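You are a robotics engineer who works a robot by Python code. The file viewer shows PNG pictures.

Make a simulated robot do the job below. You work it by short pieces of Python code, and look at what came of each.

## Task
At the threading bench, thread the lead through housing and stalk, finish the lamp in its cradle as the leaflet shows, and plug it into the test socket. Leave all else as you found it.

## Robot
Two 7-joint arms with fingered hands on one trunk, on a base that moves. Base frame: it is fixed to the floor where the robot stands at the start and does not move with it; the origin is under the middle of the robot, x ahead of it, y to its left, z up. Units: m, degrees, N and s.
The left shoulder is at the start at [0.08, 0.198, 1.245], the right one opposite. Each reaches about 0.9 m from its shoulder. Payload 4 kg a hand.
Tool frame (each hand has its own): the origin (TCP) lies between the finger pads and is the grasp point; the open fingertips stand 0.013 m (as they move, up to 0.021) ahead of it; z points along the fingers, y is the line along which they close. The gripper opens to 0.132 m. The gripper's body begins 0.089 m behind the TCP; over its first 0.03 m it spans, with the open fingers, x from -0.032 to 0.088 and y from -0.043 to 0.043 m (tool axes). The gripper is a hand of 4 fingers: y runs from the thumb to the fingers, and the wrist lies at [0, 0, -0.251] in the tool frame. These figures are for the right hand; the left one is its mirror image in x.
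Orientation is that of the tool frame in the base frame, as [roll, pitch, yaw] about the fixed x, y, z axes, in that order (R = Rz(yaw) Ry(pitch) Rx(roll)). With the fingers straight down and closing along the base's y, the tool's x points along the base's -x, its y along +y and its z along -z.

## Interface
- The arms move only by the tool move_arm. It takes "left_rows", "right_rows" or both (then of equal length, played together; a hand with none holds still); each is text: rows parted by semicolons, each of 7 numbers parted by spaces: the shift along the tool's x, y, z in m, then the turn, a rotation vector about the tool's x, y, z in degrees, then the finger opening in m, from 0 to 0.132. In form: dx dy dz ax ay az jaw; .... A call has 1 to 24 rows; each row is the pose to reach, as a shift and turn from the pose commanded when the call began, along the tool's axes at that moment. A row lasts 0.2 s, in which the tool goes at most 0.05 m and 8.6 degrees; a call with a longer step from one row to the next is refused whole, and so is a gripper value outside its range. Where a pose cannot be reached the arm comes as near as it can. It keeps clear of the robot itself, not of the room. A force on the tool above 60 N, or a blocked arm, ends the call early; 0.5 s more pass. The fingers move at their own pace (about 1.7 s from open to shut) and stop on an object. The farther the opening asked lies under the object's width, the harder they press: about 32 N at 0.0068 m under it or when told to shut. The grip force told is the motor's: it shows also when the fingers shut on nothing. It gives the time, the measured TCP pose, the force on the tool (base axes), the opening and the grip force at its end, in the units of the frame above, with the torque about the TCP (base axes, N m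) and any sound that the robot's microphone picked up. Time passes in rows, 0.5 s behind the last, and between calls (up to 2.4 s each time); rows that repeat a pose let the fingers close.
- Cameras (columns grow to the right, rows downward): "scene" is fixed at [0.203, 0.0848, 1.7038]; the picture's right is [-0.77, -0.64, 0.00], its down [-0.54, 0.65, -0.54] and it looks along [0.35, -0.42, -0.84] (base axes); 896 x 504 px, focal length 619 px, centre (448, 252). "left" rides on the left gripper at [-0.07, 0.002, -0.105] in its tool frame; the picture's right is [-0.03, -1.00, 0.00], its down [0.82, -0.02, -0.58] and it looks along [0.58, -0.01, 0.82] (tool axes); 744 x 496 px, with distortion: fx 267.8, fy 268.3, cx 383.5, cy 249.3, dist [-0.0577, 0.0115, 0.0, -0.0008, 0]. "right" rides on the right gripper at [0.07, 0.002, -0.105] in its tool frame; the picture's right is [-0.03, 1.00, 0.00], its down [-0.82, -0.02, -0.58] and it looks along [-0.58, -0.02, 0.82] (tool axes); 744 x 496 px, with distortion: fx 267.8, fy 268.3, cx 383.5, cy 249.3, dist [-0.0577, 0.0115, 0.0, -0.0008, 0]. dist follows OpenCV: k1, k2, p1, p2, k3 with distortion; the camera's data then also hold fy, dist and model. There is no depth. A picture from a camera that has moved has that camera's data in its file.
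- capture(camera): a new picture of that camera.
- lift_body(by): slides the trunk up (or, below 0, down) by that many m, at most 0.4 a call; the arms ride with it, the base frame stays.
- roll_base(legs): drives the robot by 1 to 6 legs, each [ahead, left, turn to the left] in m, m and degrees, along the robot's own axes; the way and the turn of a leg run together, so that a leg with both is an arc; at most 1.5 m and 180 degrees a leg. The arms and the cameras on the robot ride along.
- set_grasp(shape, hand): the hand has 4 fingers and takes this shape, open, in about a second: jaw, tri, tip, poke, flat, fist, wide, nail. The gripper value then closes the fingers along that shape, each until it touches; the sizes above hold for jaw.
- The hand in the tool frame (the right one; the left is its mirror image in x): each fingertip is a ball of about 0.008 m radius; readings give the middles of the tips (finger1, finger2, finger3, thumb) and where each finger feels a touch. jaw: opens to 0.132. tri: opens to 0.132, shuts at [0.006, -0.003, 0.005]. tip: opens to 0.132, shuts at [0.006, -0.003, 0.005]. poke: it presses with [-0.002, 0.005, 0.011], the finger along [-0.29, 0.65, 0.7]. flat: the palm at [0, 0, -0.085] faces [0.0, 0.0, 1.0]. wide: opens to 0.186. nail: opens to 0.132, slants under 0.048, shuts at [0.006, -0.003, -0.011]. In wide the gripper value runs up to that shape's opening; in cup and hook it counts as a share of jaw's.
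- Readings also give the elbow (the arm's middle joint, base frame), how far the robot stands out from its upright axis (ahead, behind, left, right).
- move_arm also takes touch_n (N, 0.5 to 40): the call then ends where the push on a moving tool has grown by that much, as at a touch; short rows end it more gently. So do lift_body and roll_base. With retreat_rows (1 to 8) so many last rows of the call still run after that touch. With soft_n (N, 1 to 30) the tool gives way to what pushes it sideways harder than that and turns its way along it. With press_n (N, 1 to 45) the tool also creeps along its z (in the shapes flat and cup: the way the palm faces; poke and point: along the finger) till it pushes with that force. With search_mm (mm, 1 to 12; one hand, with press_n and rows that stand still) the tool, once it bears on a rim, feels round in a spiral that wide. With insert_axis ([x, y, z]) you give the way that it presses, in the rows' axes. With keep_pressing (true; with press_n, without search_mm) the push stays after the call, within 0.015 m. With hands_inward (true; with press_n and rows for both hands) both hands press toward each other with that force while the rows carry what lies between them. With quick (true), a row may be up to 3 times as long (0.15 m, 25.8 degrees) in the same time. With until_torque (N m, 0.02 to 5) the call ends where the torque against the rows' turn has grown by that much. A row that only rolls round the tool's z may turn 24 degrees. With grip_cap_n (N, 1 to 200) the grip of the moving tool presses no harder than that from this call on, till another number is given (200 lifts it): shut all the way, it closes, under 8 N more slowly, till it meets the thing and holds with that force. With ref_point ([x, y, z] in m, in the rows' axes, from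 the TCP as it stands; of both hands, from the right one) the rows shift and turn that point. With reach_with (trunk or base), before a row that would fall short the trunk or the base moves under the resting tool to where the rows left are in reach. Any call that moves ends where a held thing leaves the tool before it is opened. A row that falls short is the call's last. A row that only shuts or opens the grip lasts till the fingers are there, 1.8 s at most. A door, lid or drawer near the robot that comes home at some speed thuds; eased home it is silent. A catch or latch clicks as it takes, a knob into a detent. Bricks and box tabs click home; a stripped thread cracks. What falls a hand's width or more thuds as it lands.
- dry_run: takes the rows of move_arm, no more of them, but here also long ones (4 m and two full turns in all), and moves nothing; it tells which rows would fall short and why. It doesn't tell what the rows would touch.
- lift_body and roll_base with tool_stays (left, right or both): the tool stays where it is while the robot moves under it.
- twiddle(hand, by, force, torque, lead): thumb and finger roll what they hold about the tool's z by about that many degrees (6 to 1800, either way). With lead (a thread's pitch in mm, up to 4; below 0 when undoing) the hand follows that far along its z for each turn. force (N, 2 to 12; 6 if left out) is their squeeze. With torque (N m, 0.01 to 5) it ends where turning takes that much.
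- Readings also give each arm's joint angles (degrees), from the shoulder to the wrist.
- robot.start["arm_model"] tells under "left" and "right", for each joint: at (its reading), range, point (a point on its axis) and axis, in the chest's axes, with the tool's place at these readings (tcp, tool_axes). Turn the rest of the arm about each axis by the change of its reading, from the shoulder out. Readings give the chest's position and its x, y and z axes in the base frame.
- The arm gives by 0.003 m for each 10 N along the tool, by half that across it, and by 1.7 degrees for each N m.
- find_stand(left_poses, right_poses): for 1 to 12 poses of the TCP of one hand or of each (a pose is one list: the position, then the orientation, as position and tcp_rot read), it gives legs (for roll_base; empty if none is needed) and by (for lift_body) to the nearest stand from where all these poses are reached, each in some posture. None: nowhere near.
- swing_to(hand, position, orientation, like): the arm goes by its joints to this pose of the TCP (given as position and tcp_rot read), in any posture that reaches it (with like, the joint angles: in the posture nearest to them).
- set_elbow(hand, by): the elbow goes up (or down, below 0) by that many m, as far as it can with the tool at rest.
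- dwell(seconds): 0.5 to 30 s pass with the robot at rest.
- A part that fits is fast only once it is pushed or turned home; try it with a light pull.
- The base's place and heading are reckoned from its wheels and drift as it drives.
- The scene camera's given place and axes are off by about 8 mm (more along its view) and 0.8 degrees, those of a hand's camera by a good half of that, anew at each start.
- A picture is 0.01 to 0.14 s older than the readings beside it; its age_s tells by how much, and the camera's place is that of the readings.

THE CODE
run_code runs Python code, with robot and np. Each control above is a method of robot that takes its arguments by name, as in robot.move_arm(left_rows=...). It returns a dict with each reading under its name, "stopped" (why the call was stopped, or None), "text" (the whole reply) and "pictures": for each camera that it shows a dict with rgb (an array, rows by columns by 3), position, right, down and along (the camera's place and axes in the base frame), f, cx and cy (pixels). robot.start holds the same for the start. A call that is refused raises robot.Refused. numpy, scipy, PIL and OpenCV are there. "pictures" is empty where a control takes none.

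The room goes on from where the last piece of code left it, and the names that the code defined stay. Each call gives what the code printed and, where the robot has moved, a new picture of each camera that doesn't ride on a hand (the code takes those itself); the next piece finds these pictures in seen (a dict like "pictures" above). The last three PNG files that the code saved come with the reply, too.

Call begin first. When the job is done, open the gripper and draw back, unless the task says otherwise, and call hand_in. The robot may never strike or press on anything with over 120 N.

Request:
begin()

```text
The code runs in /workdir/runs/start0.
clock: 0.0
left_position: [0.4528, -0.0796, 0.9074]
left_tcp_rot: [-180.0, 0.1, -180.0]
left_wrist_force: [-0.5, -0.3, 0.5]
left_torque: [0.0, -0.02, 0.02]
left_finger_gap: 0.1321
left_finger_force: 0.0
left_shape: jaw
left_fingertips: [[-0.0179, 0.0737, 0.0048], [0.018, 0.0746, 0.005], [0.0179, -0.0735, 0.0054], [-0.0178, -0.0741, 0.0048]]
left_joint angles: [-36.8, 2.2, 66.5, 49.3, 106.3, 163.3, -126.9]
left_elbow: [0.2201, 0.094, 1.0505]
right_position: [0.37, -0.3783, 0.9089]
right_tcp_rot: [180.0, 0.1, 179.9]
right_wrist_force: [-0.1, 0.3, -0.1]
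right_torque: [0.02, -0.01, -0.01]
right_finger_gap: 0.1319
right_finger_force: 0.1
right_shape: jaw
right_fingertips: [[0.0183, 0.0731, 0.0044], [-0.018, 0.0733, 0.0055], [-0.0173, -0.0745, 0.0053], [0.0177, -0.0741, 0.005]]
right_joint angles: [32.0, -38.6, 94.3, 62.4, 105.9, 163.9, -16.2]
right_elbow: [0.1257, -0.2263, 1.0484]
trunk travel left (down, up): [-0.654, 0.186]
robot x, y, heading: [0.0051, 0.0001, 0.0]
stands out: [0.547, 0.275, 0.291, 0.462]
chest position: [0.0018, -0.0025, 1.2451]
chest axes: [[1.0, 0.0, -0.0017], [0.0, 1.0, 0.0011], [0.0017, -0.0011, 1.0]]
at 0 s; pictures: scene
```

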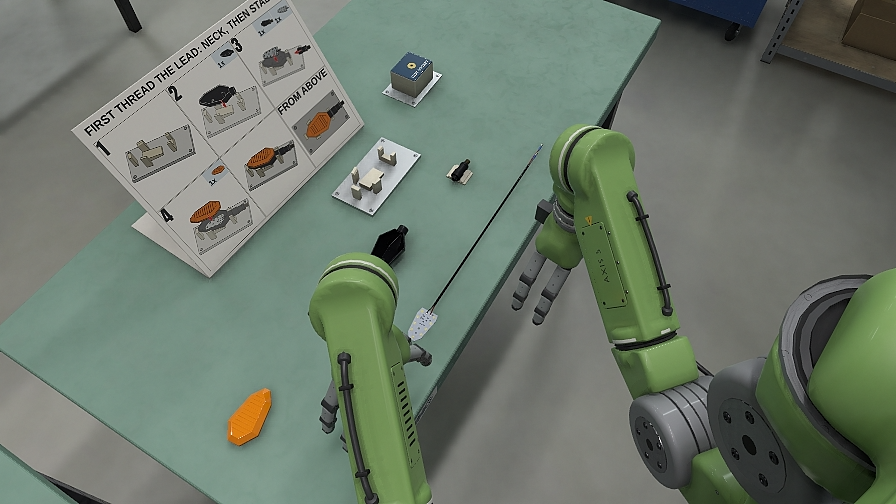

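```python
from PIL import Image
import cv2, json
print(robot.start.keys())
s=robot.start['pictures']['scene']
print({k:v for k,v in s.items() if k!='rgb'})
print(robot.start['arm_model'])
im=Image.fromarray(s['rgb'])
im.crop((60,0,380,290)).resize((1280,1160),Image.LANCZOS).save('a.png')
for c in ['left','right']:
    r=robot.capture(camera=c)
    p=r['pictures'][c]
    print({k:v for k,v in p.items() if k!='rgb'})
    Image.fromarray(p['rgb']).resize((1488,992),Image.LANCZOS).save(c+'.png')
```

```text
dict_keys(['stopped', 'text', 'clock', 'left_position', 'left_tcp_rot', 'left_wrist_force', 'left_torque', 'left_finger_gap', 'left_finger_force', 'left_shape', 'left_fingertips', 'left_joint angles', 'left_elbow', 'right_position', 'right_tcp_rot', 'right_wrist_force', 'right_torque', 'right_finger_gap', 'right_finger_force', 'right_shape', 'right_fingertips', 'right_joint angles', 'right_elbow', 'trunk travel left (down, up)', 'robot x, y, heading', 'stands out', 'chest position', 'chest axes', 'pictures', 'arm_model'])
{'position': array([0.203 , 0.0848, 1.7038]), 'right': array([-0.7687, -0.6396,  0.    ]), 'down': array([-0.5373,  0.6457, -0.5426]), 'along': array([ 0.3471, -0.4171, -0.84  ]), 'f': 619.3, 'cx': 448.0, 'cy': 252.0, 'age_s': 0.093}
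{'left': {'at': [-36.76, 2.21, 66.46, 49.33, 106.32, 163.34, -126.94], 'range': [[-107.0, 107.0], [-66.0, 124.0], [-26.0, 95.0], [2.0, 147.0], [-164.0, 164.0], [-164.0, 164.0], [-172.0, 172.0]], 'point': [[0.0778, 0.199, 0.1001], [0.0779, 0.1989, 0.0], [0.0834, 0.1948, -0.1678], [0.2193, 0.0933, -0.1949], [0.3019, 0.0316, -0.1807], [0.4485, -0.0779, -0.0829], [0.4487, -0.078, -0.1529]], 'axis': [[-0.0017, 0.0011, 1.0], [-0.5984, -0.8012, -0.0001], [-0.5984, -0.8012, -0.0001], [-0.5984, -0.8012, -0.0001], [-0.7066, 0.5279, -0.4713], [-0.5216, 0.6933, 0.4973], [-0.0028, 0.0021, 1.0]], 'slides': [False, False, False, False, False, False, False], 'tcp': [0.4492, -0.0784, -0.3342], 'tool_axes': [[-1.0, 0.0003, -0.0028], [0.0003, 1.0, -0.0021], [0.0028, -0.0021, -1.0]]}, 'right': {'at': [32.05, -38.61, 94.32, 62.4, 105.85, 163.87, -16.2], 'range': [[-107.0, 107.0], [-66.0, 124.0], [-26.0, 95.0], [2.0, 147.0], [-164.0, 164.0], [-164.0, 164.0], [-172.0, 172.0]], 'point': [[0.0778, -0.196, 0.1005], [0.0779, -0.1962, 0.0005], [-0.0107, -0.1407, -0.131], [0.1242, -0.2252, -0.1955], [0.2116, -0.2798, -0.1811], [0.3666, -0.3768, -0.0829], [0.3668, -0.3769, -0.1529]], 'axis': [[0.0017, -0.0011, -1.0], [-0.5306, -0.8476, 0.0001], [-0.5306, -0.8476, 0.0001], [-0.5306, -0.8476, 0.0001], [0.7469, -0.4675, 0.4729], [0.833, -0.2424, -0.4975], [0.0029, -0.0012, -1.0]], 'slides': [False, False, False, False, False, False, False], 'tcp': [0.3673, -0.3771, -0.3343], 'tool_axes': [[-1.0, 0.0002, -0.0029], [0.0002, 1.0, -0.0011], [0.0029, -0.0012, -1.0]]}}
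{'position': array([ 0.5214, -0.0783,  1.0136]), 'right': array([ 0.026 , -0.9997, -0.    ]), 'down': array([-0.8165, -0.0213,  0.5769]), 'along': array([-0.5767, -0.0149, -0.8168]), 'f': 267.8, 'cx': 383.5, 'cy': 249.3, 'fy': 268.3, 'dist': array([-0.0577,  0.0115,  0.    , -0.0008,  0.    ]), 'model': 'radial', 'age_s': 0.113}
{'position': array([ 0.3012, -0.379 ,  1.0141]), 'right': array([0.0263, 0.9997, 0.0011]), 'down': array([ 0.8173, -0.0222,  0.5758]), 'along': array([ 0.5757, -0.0142, -0.8176]), 'f': 267.8, 'cx': 383.5, 'cy': 249.3, 'fy': 268.3, 'dist': array([-0.0577,  0.0115,  0.    , -0.0008,  0.    ]), 'model': 'radial', 'age_s': 0.103}
at 0 s; pictures: a.png, left.png, right.png
```

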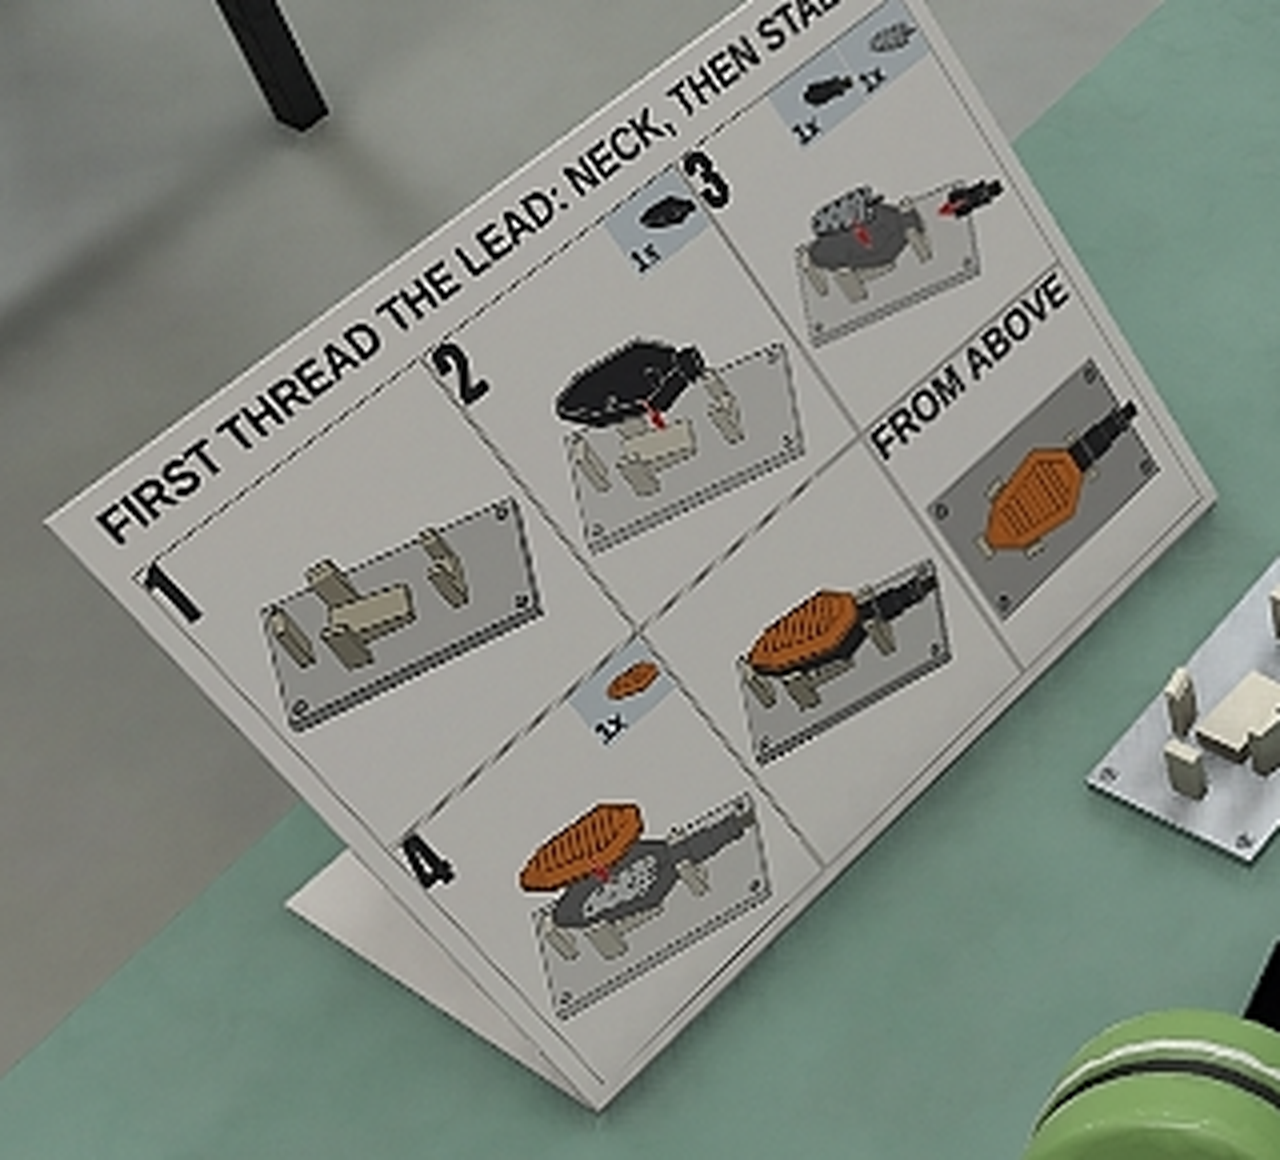

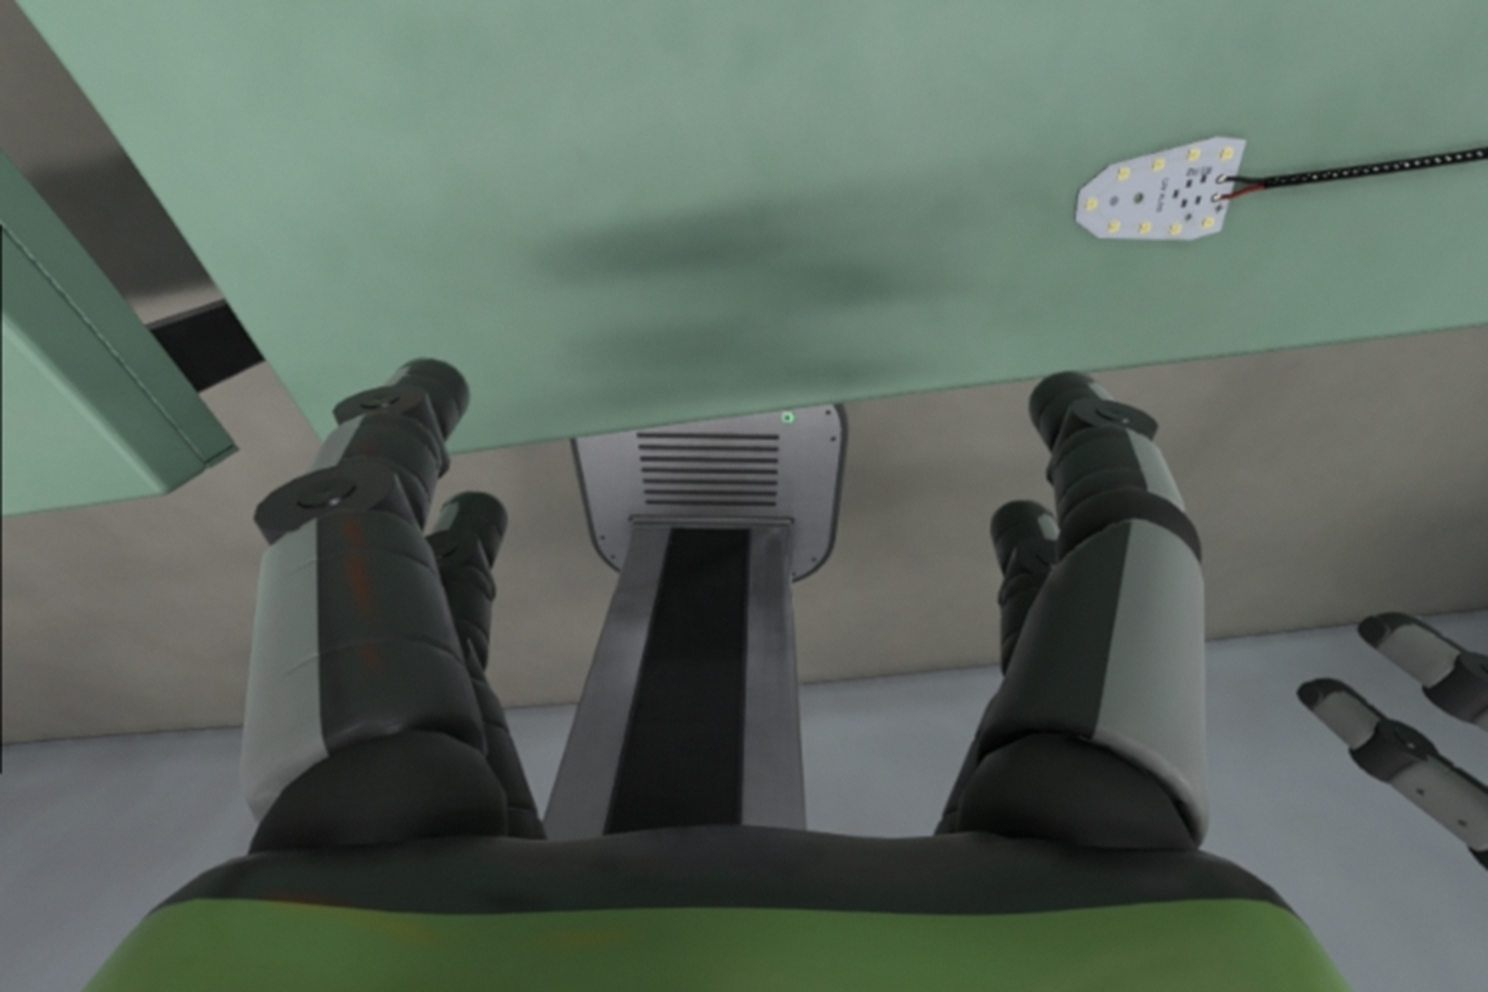

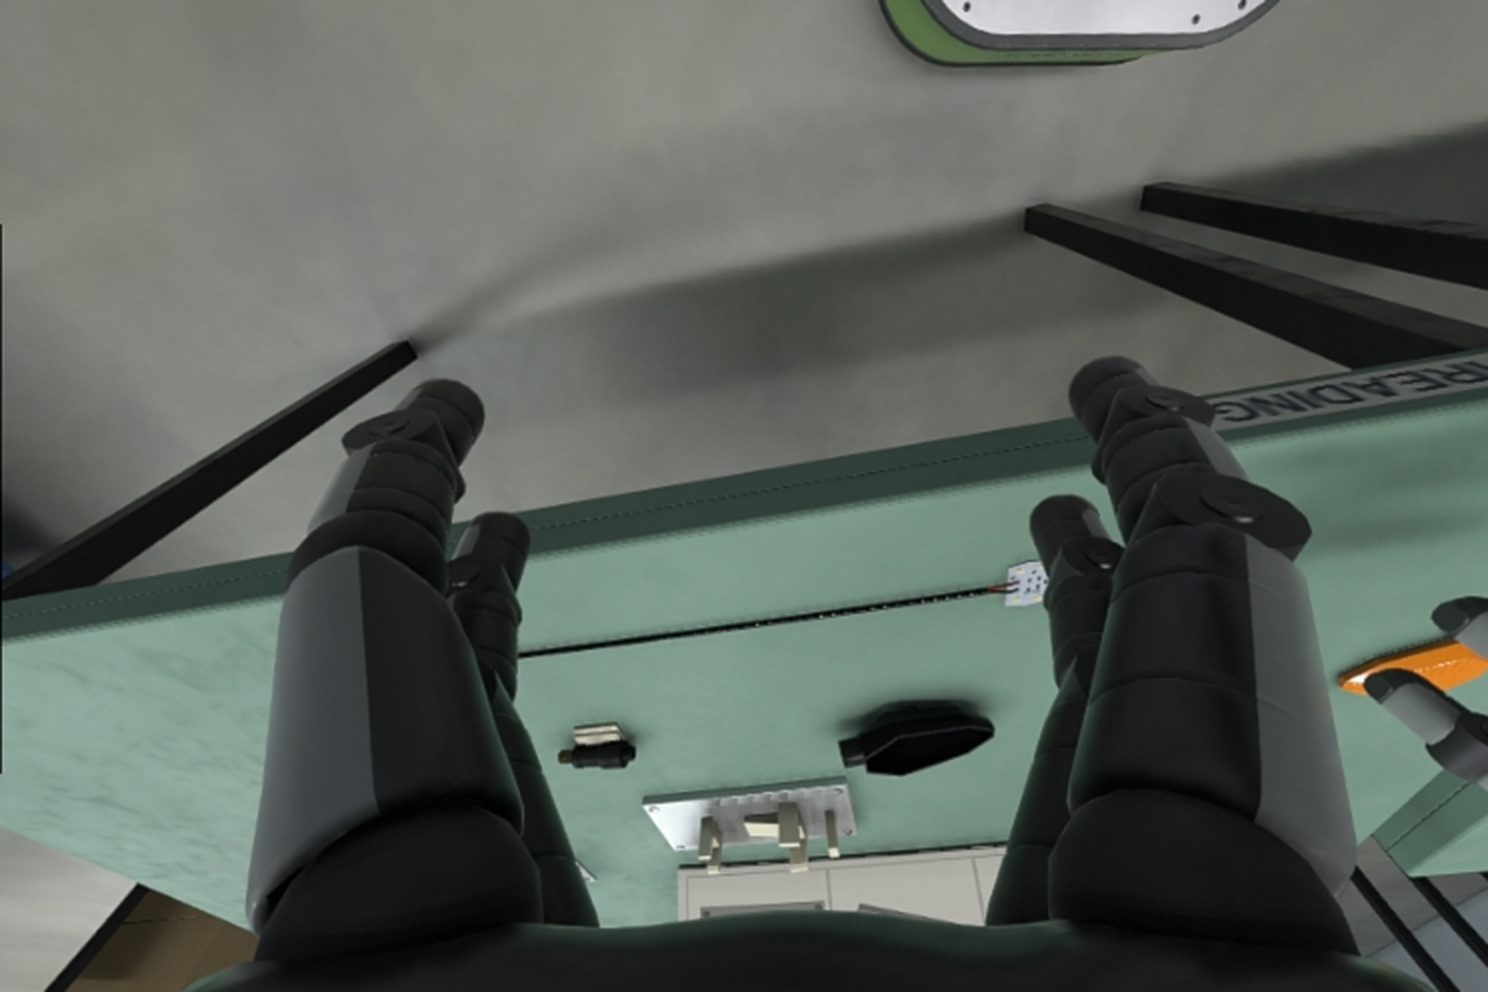

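```python
from scipy.spatial.transform import Rotation as Rot
import time
np.set_printoptions(precision=4,suppress=True,linewidth=150)
def ray(p,u,v):
    if 'dist' in p:
        K=np.array([[p['f'],0,p['cx']],[0,p['fy'],p['cy']],[0,0,1]])
        x,y=cv2.undistortPointsIter(np.array([[[u,v]]],float),K,np.array(p['dist']),None,None,(3,100,1e-9))[0,0]
    else:
        x=(u-p['cx'])/p['f'];y=(v-p['cy'])/p['f']
    d=p['right']*x+p['down']*y+p['along']
    return np.array(p['position']),d/np.linalg.norm(d)
def onz(p,u,v,z):
    o,d=ray(p,u,v); return o+d*(z-o[2])/d[2]
def tri(obs):
    A=np.zeros((3,3));b=np.zeros(3);rs=[]
    for p,u,v in obs:
        o,d=ray(p,u,v);M=np.eye(3)-np.outer(d,d);A+=M;b+=M@o;rs.append((o,M))
    X=np.linalg.solve(A,b)
    return X,[round(float(np.linalg.norm(M@(X-o))),4) for o,M in rs]
def proj(p,X):
    d=np.array(X)-p['position'];x=d@p['right']/(d@p['along']);y=d@p['down']/(d@p['along'])
    if 'dist' in p:
        k1,k2,p1,p2,k3=p['dist'];r2=x*x+y*y;g=1+k1*r2+k2*r2*r2+k3*r2**3
        x,y=x*g+2*p1*x*y+p2*(r2+2*x*x),y*g+p1*(r2+2*y*y)+2*p2*x*y
        return np.array([p['f']*x+p['cx'],p['fy']*y+p['cy']])
    return np.array([p['f']*x+p['cx'],p['f']*y+p['cy']])
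from PIL import ImageDraw
def crop(p,box,name,sc=None,gam=1.0,grid=True,marks=None):
    x0,y0,x1,y1=[int(b) for b in box]
    if sc is None: sc=max(1,int(min(1400/(x1-x0),1000/(y1-y0))))
    a=p['rgb'].astype(float)/255
    a=(255*np.clip(a,0,1)**gam).astype(np.uint8)
    im=Image.fromarray(a).crop((x0,y0,x1,y1)).resize(((x1-x0)*sc,(y1-y0)*sc),Image.BICUBIC)
    d=ImageDraw.Draw(im)
    if grid:
        st=10 if (x1-x0)<200 else (20 if x1-x0<400 else 50)
        for x in range((x0//st+1)*st,x1,st):
            X=(x-x0+.5)*sc; d.line([X,0,X,8],fill=(255,255,0)); d.text((X+2,8),str(x),fill=(255,255,0))
        for y in range((y0//st+1)*st,y1,st):
            Y=(y-y0+.5)*sc; d.line([0,Y,8,Y],fill=(255,255,0)); d.text((10,Y-5),str(y),fill=(255,255,0))
    if marks is not None:
        for m in marks:
            u,v=proj(p,m) if len(m)==3 else m
            X=(u-x0+.5)*sc;Y=(v-y0+.5)*sc
            d.line([X-5,Y,X+5,Y],fill=(255,0,255));d.line([X,Y-5,X,Y+5],fill=(255,0,255))
    if name: im.save(name)
    return im
S0=robot.start['pictures']['scene']
L0=robot.capture(camera='left')['pictures']['left'];R0=robot.capture(camera='right')['pictures']['right']
print(tri([(S0,430,311),(L0,612,94),(R0,503,294)]))
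print(tri([(S0,372,215),(R0,423,389)]))
print(tri([(S0,421,155),(R0,321,398)]))
crop(S0,(320,40,560,270),'a.png',gam=.8)
crop(S0,(200,210,460,460),'b.png',gam=.8)
```

```text
(array([ 0.5173, -0.25  ,  0.8011]), [0.009, 0.0083, 0.001])
(array([ 0.7278, -0.3309,  0.8022]), [0.0054, 0.0054])
(array([ 0.7593, -0.4994,  0.7976]), [0.0036, 0.0036])
at 0 s; pictures: a.png, b.png
```

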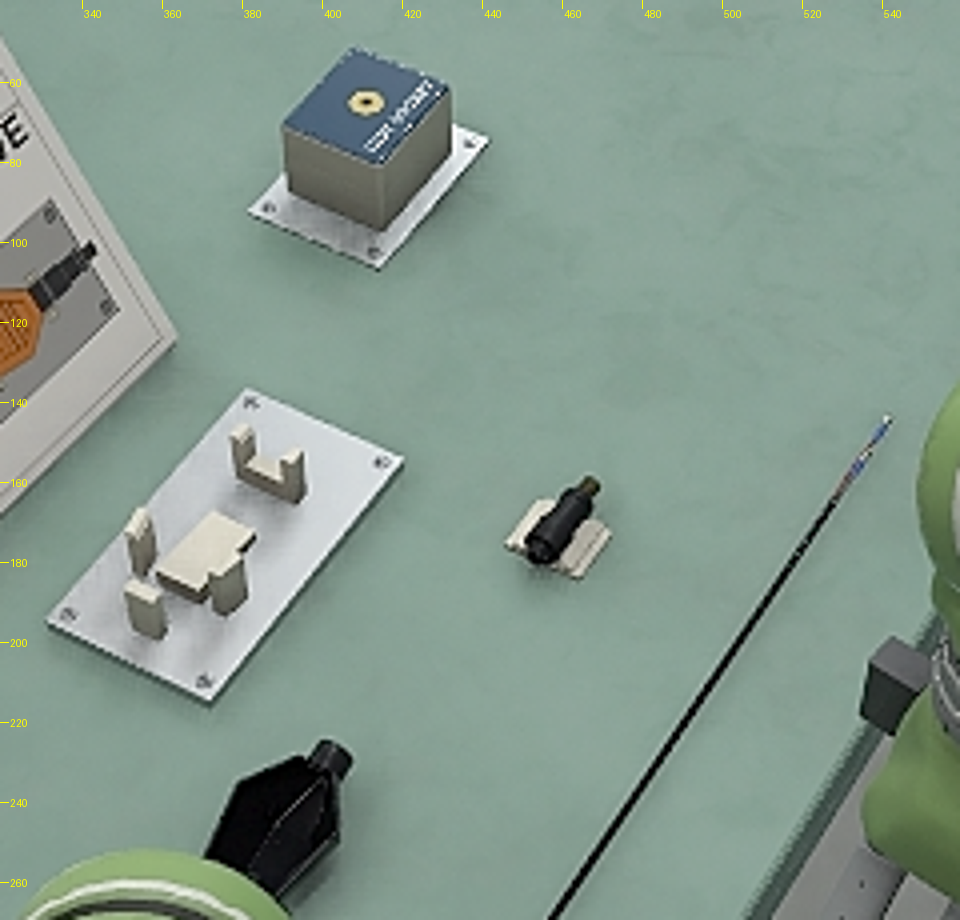

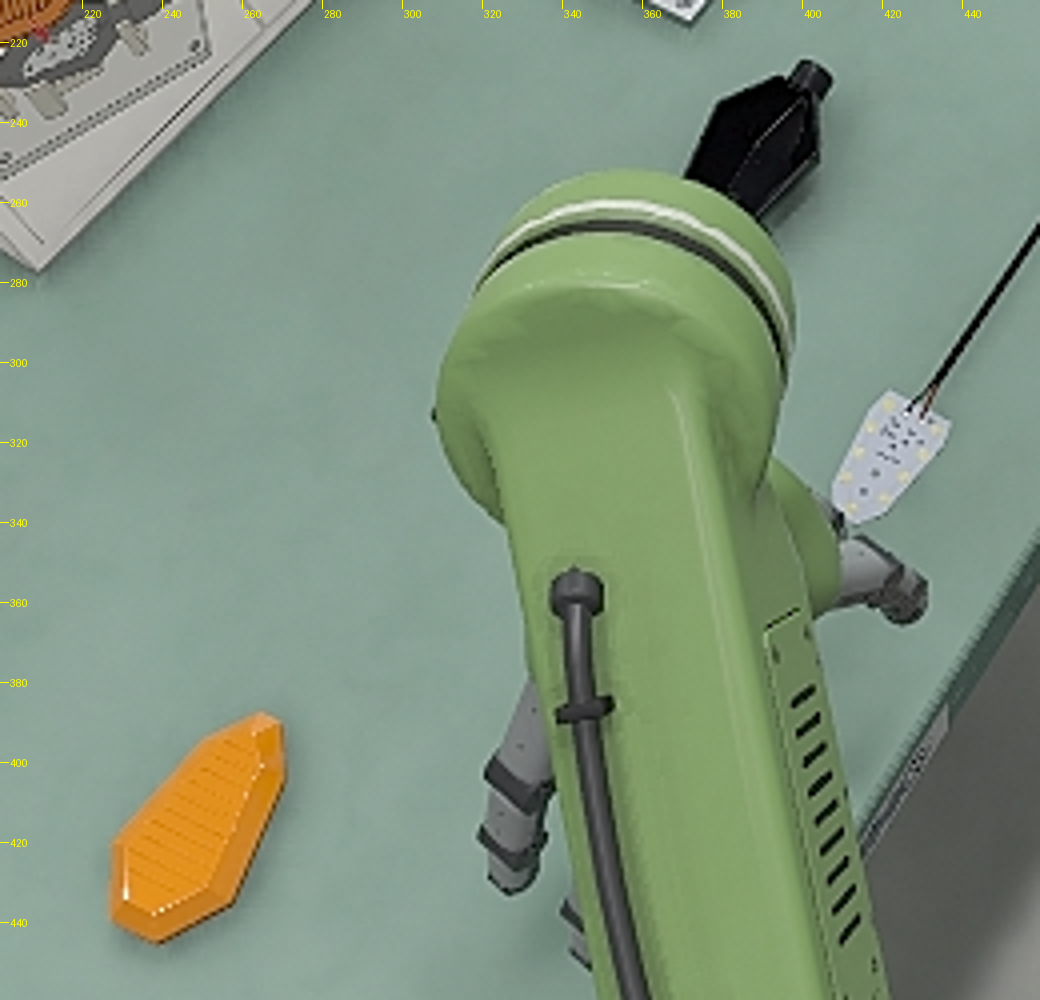

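```python
for n,(u,v,z) in dict(boardneck=(430,311,.8),boardtip=(411,339,.8),leadtip=(542,144,.8),sheathend=(528,165,.8),stalk=(460,170,.815),hneck=(403,228,.815),socket=(411,65,.85),lens=(250,415,.81),lenstip=(266,389,.805),lensback=(233,443,.805),
    c1=(372,215,.805),c2=(421,155,.805),c3=(381,137,.805),c4=(332,195,.805),fork=(386,157,.83),edge1=(660,20,.8),edge2=(428,400,.8),edge3=(0,350,.8),edge4=(210,500,.8),leafL=(210,276,.8),leafR=(364,124,.8),leafTop=(72,130,1.0)).items():
    print(n,onz(S0,u,v,z))
print(robot.start['text'])
```

```text
boardneck [ 0.5256 -0.2568  0.8   ]
boardtip [ 0.5162 -0.1995  0.8   ]
leadtip [ 0.596  -0.6752  0.8   ]
sheathend [ 0.5855 -0.6139  0.8   ]
stalk [ 0.6697 -0.5111  0.815 ]
hneck [ 0.6629 -0.3446  0.815 ]
socket [ 0.9041 -0.6398  0.85  ]
lens [0.6136 0.046  0.81  ]
lenstip [0.6282 0.004  0.805 ]
lensback [0.603  0.0884 0.805 ]
c1 [ 0.73  -0.335  0.805]
c2 [ 0.7563 -0.4989  0.805 ]
c3 [ 0.8474 -0.484   0.805 ]
c4 [ 0.8179 -0.321   0.805 ]
fork [ 0.7878 -0.4372  0.83  ]
edge1 [ 0.6079 -1.1614  0.8   ]
edge2 [ 0.43   -0.1409  0.8   ]
edge3 [1.0017 0.229  0.8   ]
edge4 [0.5683 0.1594 0.8   ]
leafL [ 0.8556 -0.0687  0.8   ]
leafR [ 0.9014 -0.4911  0.8   ]
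leafTop [ 1.0859 -0.0649  1.    ]
clock: 0.0
left_position: [0.4528, -0.0796, 0.9074]
left_tcp_rot: [-180.0, 0.1, -180.0]
left_wrist_force: [-0.5, -0.3, 0.5]
left_torque: [0.0, -0.02, 0.02]
left_finger_gap: 0.1321
left_finger_force: 0.0
left_shape: jaw
left_fingertips: [[-0.0179, 0.0737, 0.0048], [0.018, 0.0746, 0.005], [0.0179, -0.0735, 0.0054], [-0.0178, -0.0741, 0.0048]]
left_joint angles: [-36.8, 2.2, 66.5, 49.3, 106.3, 163.3, -126.9]
left_elbow: [0.2201, 0.094, 1.0505]
right_position: [0.37, -0.3783, 0.9089]
right_tcp_rot: [180.0, 0.1, 179.9]
right_wrist_force: [-0.1, 0.3, -0.1]
right_torque: [0.02, -0.01, -0.01]
right_finger_gap: 0.1319
right_finger_force: 0.1
right_shape: jaw
right_fingertips: [[0.0183, 0.0731, 0.0044], [-0.018, 0.0733, 0.0055], [-0.0173, -0.0745, 0.0053], [0.0177, -0.0741, 0.005]]
right_joint angles: [32.0, -38.6, 94.3, 62.4, 105.9, 163.9, -16.2]
right_elbow: [0.1257, -0.2263, 1.0484]
trunk travel left (down, up): [-0.654, 0.186]
robot x, y, heading: [0.0051, 0.0001, 0.0]
stands out: [0.547, 0.275, 0.291, 0.462]
chest position: [0.0018, -0.0025, 1.2451]
chest axes: [[1.0, 0.0, -0.0017], [0.0, 1.0, 0.0011], [0.0017, -0.0011, 1.0]]
at 0 s; pictures: none, as the robot has not moved
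```

```python
r=robot.lift_body(by=0.08)
th=np.radians(10)
r=robot.roll_base(legs=[[0,0,10],[0.0,-0.50,0],[0.14,0,0]])
print(r['text'])
```

```text
clock: 7.2
left_position: [0.6825, -0.4705, 0.9895]
left_tcp_rot: [179.9, -0.1, -170.0]
left_wrist_force: [0.0, 0.6, 0.1]
left_torque: [-0.02, 0.01, -0.01]
left_finger_gap: 0.1321
left_finger_force: 0.0
left_shape: jaw
left_fingertips: [[-0.0179, 0.0737, 0.0048], [0.018, 0.0746, 0.005], [0.0179, -0.0735, 0.0054], [-0.0178, -0.0741, 0.0048]]
left_joint angles: [-36.8, 1.9, 68.2, 47.8, 106.3, 163.3, -126.9]
left_elbow: [0.4223, -0.3429, 1.1308]
right_position: [0.6556, -0.7788, 0.9886]
right_tcp_rot: [179.9, -0.2, -170.0]
right_wrist_force: [-0.4, -0.2, -0.1]
right_torque: [0.02, 0.0, 0.01]
right_finger_gap: 0.1319
right_finger_force: 0.1
right_shape: jaw
right_fingertips: [[0.0183, 0.0731, 0.0044], [-0.018, 0.0733, 0.0055], [-0.0173, -0.0745, 0.0053], [0.0177, -0.0741, 0.005]]
right_joint angles: [32.1, -39.4, 96.4, 60.9, 106.5, 163.2, -15.6]
right_elbow: [0.3867, -0.6692, 1.1318]
trunk travel left (down, up): [-0.731, 0.109]
robot x, y, heading: [0.2264, -0.4704, 9.9]
stands out: [0.548, 0.275, 0.291, 0.462]
chest position: [0.2265, -0.4713, 1.3211]
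chest axes: [[0.9847, 0.1745, -0.0026], [-0.1745, 0.9847, 0.0011], [0.0028, -0.0006, 1.0]]
at 7 s; pictures: scene
```

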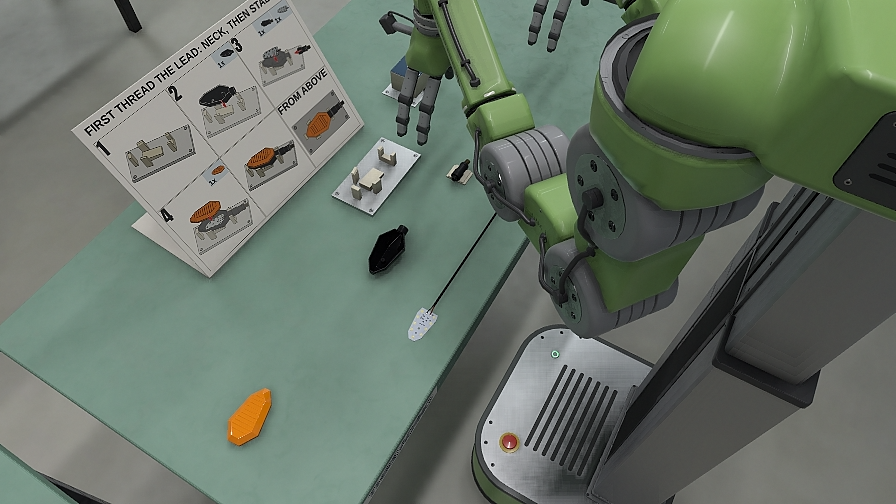

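```python
ST=dict(r)
def upd(r):
    global ST
    ST=dict(r); return r
def Rm(rpy): return Rot.from_euler('xyz',rpy,degrees=True).as_matrix()
def rpy(R): return Rot.from_matrix(R).as_euler('xyz',degrees=True)
def Rz(a): return Rot.from_euler('z',a,degrees=True).as_matrix()
def Ry(a): return Rot.from_euler('y',a,degrees=True).as_matrix()
def Rx(a): return Rot.from_euler('x',a,degrees=True).as_matrix()
def pose(h): return np.array(ST[h+'_position']),Rm(ST[h+'_tcp_rot'])
AM=robot.start['arm_model']
def fk(h,q,full=False):
    m=AM[h];R=np.eye(3);t=np.zeros(3);pts=[];axs=[]
    for i in range(7):
        a=np.array(m['axis'][i]);a=a/np.linalg.norm(a);p=np.array(m['point'][i])
        pts.append(R@p+t);axs.append(R@a)
        Ri=Rot.from_rotvec(a*np.radians(q[i]-m['at'][i])).as_matrix()
        t=R@(p-Ri@p)+t;R=R@Ri
    C=np.array(ST['chest axes']).T;c=np.array(ST['chest position'])
    P=C@(R@np.array(m['tcp'])+t)+c;RR=C@R@np.array(m['tool_axes']).T
    if full: return P,RR,[C@x+c for x in pts],[C@x for x in axs]
    return P,RR
for h in ['left','right']:
    P,R=fk(h,ST[h+'_joint angles']);print(P,rpy(R),pose(h)[0])
def ik(h,P,R,q0,it=80):
    q=np.array(q0,float);lim=np.array(AM[h]['range'])
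    for k in range(it):
        p,Rr,pts,axs=fk(h,q,True)
        e=np.r_[P-p,0.2*Rot.from_matrix(R@Rr.T).as_rotvec()]
        if np.linalg.norm(e)<3e-4: break
        J=np.array([np.r_[np.cross(a,p-x),0.2*a] for x,a in zip(pts,axs)]).T
        W=np.ones(7)
        for _ in range(3):
            Jw=J*W
            dq=np.degrees(Jw.T@np.linalg.solve(Jw@Jw.T+2e-4*np.eye(6),e))
            bad=((q+dq<lim[:,0])&(q<=lim[:,0]+1e-6))|((q+dq>lim[:,1])&(q>=lim[:,1]-1e-6))
            if not (bad&(W>0)).any(): break
            W[bad]=0
        dq*=min(1,20/max(1e-9,np.abs(dq).max()))
        q=np.clip(q+dq,lim[:,0],lim[:,1])
    return q,np.linalg.norm(e)
def cap(c):
    r=robot.capture(camera=c);return r['pictures'][c]
L1=cap('left');R1=cap('right')
crop(L1,(0,0,744,496),'a.png',sc=2);crop(R1,(0,0,744,496),'b.png',sc=2)
```

```text
[ 0.6811 -0.4698  0.9894] [ 179.9631   -0.0319 -169.9787] [ 0.6825 -0.4705  0.9895]
[ 0.6528 -0.7785  0.9894] [ 179.9633   -0.0168 -169.9726] [ 0.6556 -0.7788  0.9886]
at 7 s; pictures: a.png, b.png
```

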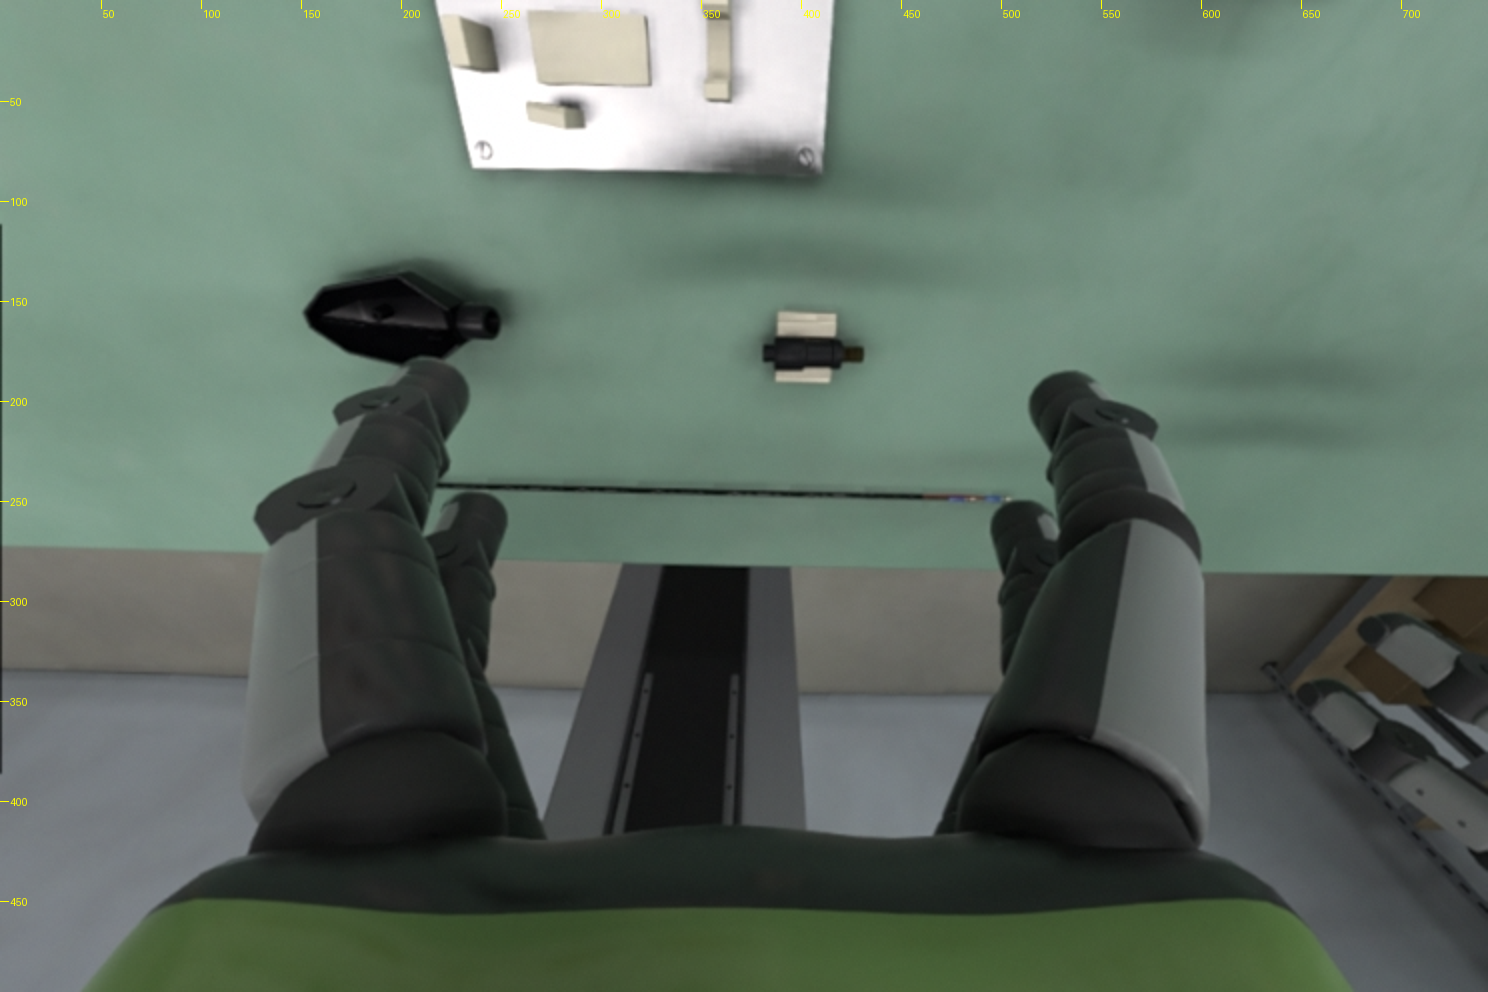

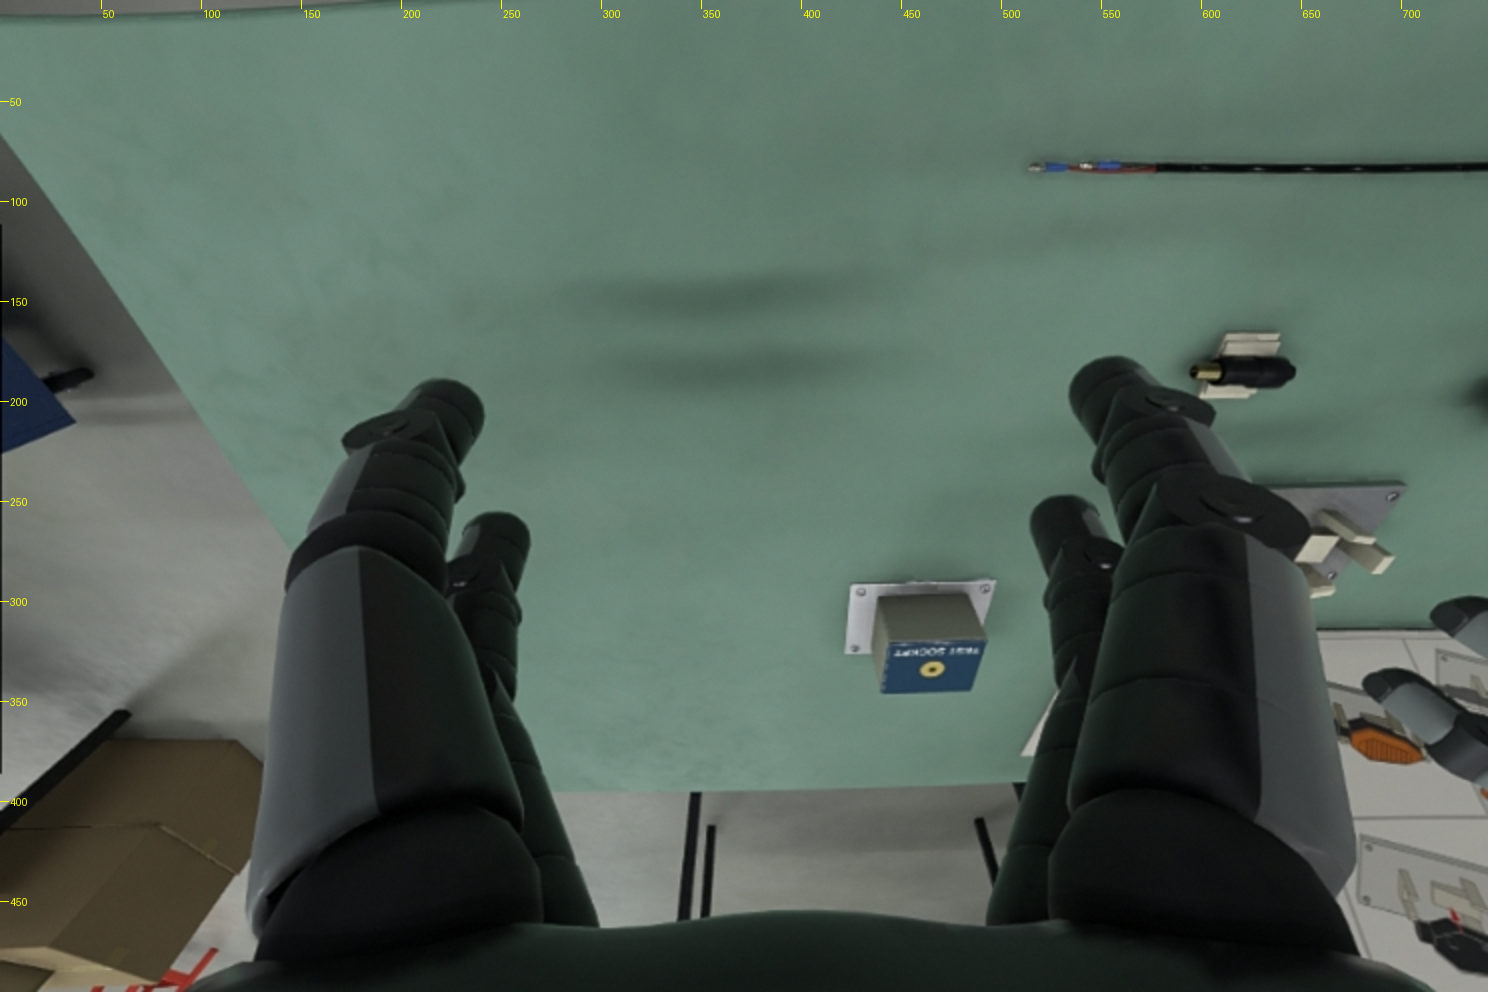

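```python
B=Rz(10)
def bp(p):
    q=dict(p)
    for k in ['position','right','down','along']: q[k]=B.T@np.array(p[k])
    return q
def pose(h): return B.T@np.array(ST[h+'_position']),B.T@Rm(ST[h+'_tcp_rot'])
def D(yaw=0): return Rz(yaw)@np.diag([-1.,1,-1])
def cap(c):
    r=robot.capture(camera=c);p=bp(r['pictures'][c])
    if c!='scene': p['tcp']=pose(c);p['hand']=c
    return p
CMD={h:pose(h) for h in ['left','right']}
JAW={'left':.132,'right':.132}
def F(h): return B.T@np.array(ST[h+'_wrist_force'])
def rep(h):
    P,R=pose(h)
    print(h,'P',P,'z',R[:,2].round(3),'y',R[:,1].round(3),'F',F(h).round(1),'gap',ST[h+'_finger_gap'],'gf',ST[h+'_finger_force'],'q',ST[h+'_joint angles'])
def extra():
    known=('clock','left_','right_','trunk tr','robot x','stands','chest')
    for l in ST['text'].split('\n'):
        if not l.startswith(known) or 'touch' in l: print('  >',l)
def mkrows(h,way,step,astep,n=None):
    P0,R0=CMD[h];rows=[];Pa,Ra,ja=P0,R0,JAW[h]
    for k,(P,R,j) in enumerate(way):
        P=Pa if P is None else np.array(P,float);R=Ra if R is None else R;j=ja if j is None else j
        rv=Rot.from_matrix(Ra.T@R).as_rotvec()
        m=max(1,int(np.ceil(max(np.linalg.norm(P-Pa)/step,np.degrees(np.linalg.norm(rv))/astep)-1e-9))) if n is None else n[k]
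        for i in range(1,m+1):
            t=i/m;rows.append((Pa+(P-Pa)*t,Ra@Rot.from_rotvec(rv*t).as_matrix(),j))
        Pa,Ra,ja=P,R,j
    return rows
def txt(h,rows):
    P0,R0=CMD[h]
    return '; '.join(' '.join('%.5f'%x for x in np.r_[R0.T@(P-P0),Rot.from_matrix(R0.T@R).as_rotvec(degrees=True),j]) for P,R,j in rows)
def play(rowsd,quiet=False,**kw):
    n=len(next(iter(rowsd.values())))
    for i in range(0,n,24):
        a={h+'_rows':txt(h,rw[i:i+24]) for h,rw in rowsd.items()}
        r=upd(robot.move_arm(**a,**kw))
        for h,rw in rowsd.items():
            e=rw[i:i+24][-1];JAW[h]=e[2]
            if r['stopped'] or 'press_n' in kw or 'soft_n' in kw: CMD[h]=pose(h)
            else: CMD[h]=(e[0],e[1])
            if np.linalg.norm(pose(h)[0]-CMD[h][0])>0.005: print('OFF',h,pose(h)[0]-CMD[h][0])
        if r['stopped']: print('STOPPED',r['stopped']);break
    if not quiet:
        for h in rowsd: rep(h)
        extra()
    return r
def path(h,way,step=.03,astep=7,hold=0,**kw):
    rows=mkrows(h,way,step,astep);rows+= [rows[-1]]*hold
    return play({h:rows},**kw)
def go(h,P=None,R=None,j=None,**kw): return path(h,[(P,R,j)],**kw)
def rel(h,d,**kw): return go(h,CMD[h][0]+np.array(d),**kw)
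def dry(h,way):
    rows=mkrows(h,way,10,170)
    print(robot.dry_run(**{h+'_rows':txt(h,rows)})['text'])
def shape(h,s):
    upd(robot.set_grasp(shape=s,hand=h));JAW[h]=.132
def lift(by,**kw):
    upd(robot.lift_body(by=by,**kw))
    if 'tool_stays' not in kw:
        for h in CMD: CMD[h]=pose(h)
    else:
        for h in CMD:
            if kw['tool_stays'] not in (h,'both'): CMD[h]=pose(h)
def ikb(h,P,R,q0=None):
    return ik(h,B@np.array(P),B@R,ST[h+'_joint angles'] if q0 is None else q0)
def swing(h,P,R,like=None):
    kw={} if like is None else {'like':[float(x) for x in like]}
    upd(robot.swing_to(hand=h,position=[float(x) for x in B@np.array(P)],orientation=[float(x) for x in rpy(B@R)],**kw));CMD[h]=(np.array(P,float),R);rep(h);extra()
rep('left');rep('right')
L1=bp(L1);R1=bp(R1);S0=bp(S0)
print(tri([(L1,505,249),(R1,513,83)]),tri([(L1,431,176),(R1,596,185)]))
print(B.T@np.array(ST['chest position']))
for P,R in [((.55,-.45,.9),D(0)),((.55,-.45,.9),D(90)),((.55,-.45,.9),D(180)),((.55,-.45,.9),D(-90)),((.47,-.6,.82),D(90)),((.47,-.6,.82),D(-90))]:
    for h in ['left','right']: print(h,P,ikb(h,P,R))
```

```text
left P [ 0.5904 -0.5819  0.9895] z [-0.002  0.002 -1.   ] y [0.    1.    0.002] F [0.1 0.6 0.1] gap 0.1321 gf 0.0 q [-36.8, 1.9, 68.2, 47.8, 106.3, 163.3, -126.9]
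right P [ 0.5104 -0.8808  0.9886] z [-0.003  0.002 -1.   ] y [0.    1.    0.002] F [-0.4 -0.1 -0.1] gap 0.1319 gf 0.1 q [32.1, -39.4, 96.4, 60.9, 106.5, 163.2, -15.6]
(array([ 0.4548, -0.7528,  0.7955]), [0.0007, 0.0007]) (array([ 0.5571, -0.6346,  0.806 ]), [0.0005, 0.0005])
[ 0.1412 -0.5035  1.3211]
left (0.55, -0.45, 0.9) (array([ -23.7609,  -22.8685,   62.0521,   75.1251,  116.5951,  151.8466, -129.6741]), np.float64(0.00016899981029841604))
right (0.55, -0.45, 0.9) (array([-36.9797,  -4.2623,  45.0377,  75.2985, 112.2425, 156.8329,  59.2987]), np.float64(0.00014972548206926812))
left (0.55, -0.45, 0.9) (array([-23.7715, -16.701 ,  50.5645,  84.0141, 106.48  , 163.1303, -49.7832]), np.float64(0.00018149521195310044))
right (0.55, -0.45, 0.9) (array([-36.9832, -13.7216,  65.811 ,  57.5139, 125.0682, 141.2564, -17.8692]), np.float64(4.0954083587288615e-06))
left (0.55, -0.45, 0.9) (array([-23.7729, -16.3372,  49.8487,  84.556 , 105.8407, 163.8122,  39.5788]), np.float64(4.091720256901349e-05))
right (0.55, -0.45, 0.9) (array([-36.9852, -20.3217,  84.3216,  38.201 , 134.3094, 127.9016, -98.6267]), np.float64(4.143523116893542e-05))
left (0.55, -0.45, 0.9) (array([ -32.4667,  -50.4996,   95.    ,   53.4581,  137.5008,  108.3057, -172.    ]), np.float64(0.06247218447182176))
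right (0.55, -0.45, 0.9) (array([-36.9766,  -1.9762,  40.2868,  78.9654, 108.7135, 160.727 , 145.7646]), np.float64(2.092903730754141e-05))
left (0.47, -0.6, 0.82) (array([-49.6821,   8.5304,   1.6069, 100.8159, 122.9001, 144.0771,  -7.4373]), np.float64(1.0550277628994996e-05))
right (0.47, -0.6, 0.82) (array([-21.6062, -42.1487,  56.5512,  87.6864, 134.4404, 127.7056, -23.8794]), np.float64(1.0988974590564071e-05))
left (0.47, -0.6, 0.82) (array([ -49.6898,  -20.6882,   63.1476,   55.5905,  138.2981,  121.2896, -172.    ]), np.float64(7.214045593831e-05))
right (0.47, -0.6, 0.82) (array([-21.5893, -12.1274,   3.4475, 121.699 , 119.243 , 148.6876, 140.8964]), np.float64(7.656567221390457e-05))
at 7 s; pictures: none, as the robot has not moved
```

```python
lift(-0.06)
go('left',(.55,-.47,.92),D(0));go('left',(.55,-.47,.865))
La=cap('left')
go('right',(.50,-.73,.92),D(0));go('right',(.50,-.73,.85))
Ra=cap('right')
crop(La,(200,0,600,260),'a.png',gam=.55);crop(Ra,(280,40,660,280),'b.png',gam=.7)
```

```text
left P [ 0.5517 -0.4703  0.9182] z [-0.002 -0.007 -1.   ] y [-0.     1.    -0.007] F [ 1.4  0.4 -0.6] gap 0.1321 gf 0.0 q [-26.3, -28.0, 85.7, 59.7, 109.4, 160.3, -134.4]
  > left joints allow a turn about the tool's z of: [40.0, -310.0]
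left P [ 0.5503 -0.4696  0.8642] z [ 0.    -0.007 -1.   ] y [-0.002  1.    -0.007] F [ 0.2  0.3 -0.1] gap 0.1321 gf 0.0 q [-26.2, -26.5, 73.9, 65.2, 120.8, 147.0, -123.1]
  > left joints allow a turn about the tool's z of: [60.0, -310.0]
OFF right [ 0.005  -0.1233  0.0075]
right P [ 0.505  -0.8533  0.9275] z [-0.002 -0.    -1.   ] y [ 0.  1. -0.] F [-0.5 -0.1  0.1] gap 0.1319 gf 0.0 q [28.3, -42.3, 92.9, 67.6, 105.6, 164.1, -12.7]
  > right hand out of reach, approached as far as the arm can: row 1 (row 1: the arm would meet the robot's body; short by 0.004 m and 0.0 degrees)
  > right joints allow a turn about the tool's z of: [180.0, 0.0]
OFF right [ 0.006  -0.1245  0.0087]
right P [ 0.506  -0.8545  0.8587] z [-0.002 -0.    -1.   ] y [ 0.  1. -0.] F [-0.7 -0.4  0.1] gap 0.1319 gf 0.0 q [28.3, -37.0, 75.0, 74.6, 120.0, 147.9, 1.6]
  > right joints allow a turn about the tool's z of: [180.0, -40.0]
at 14 s; pictures: scene, a.png, b.png
```

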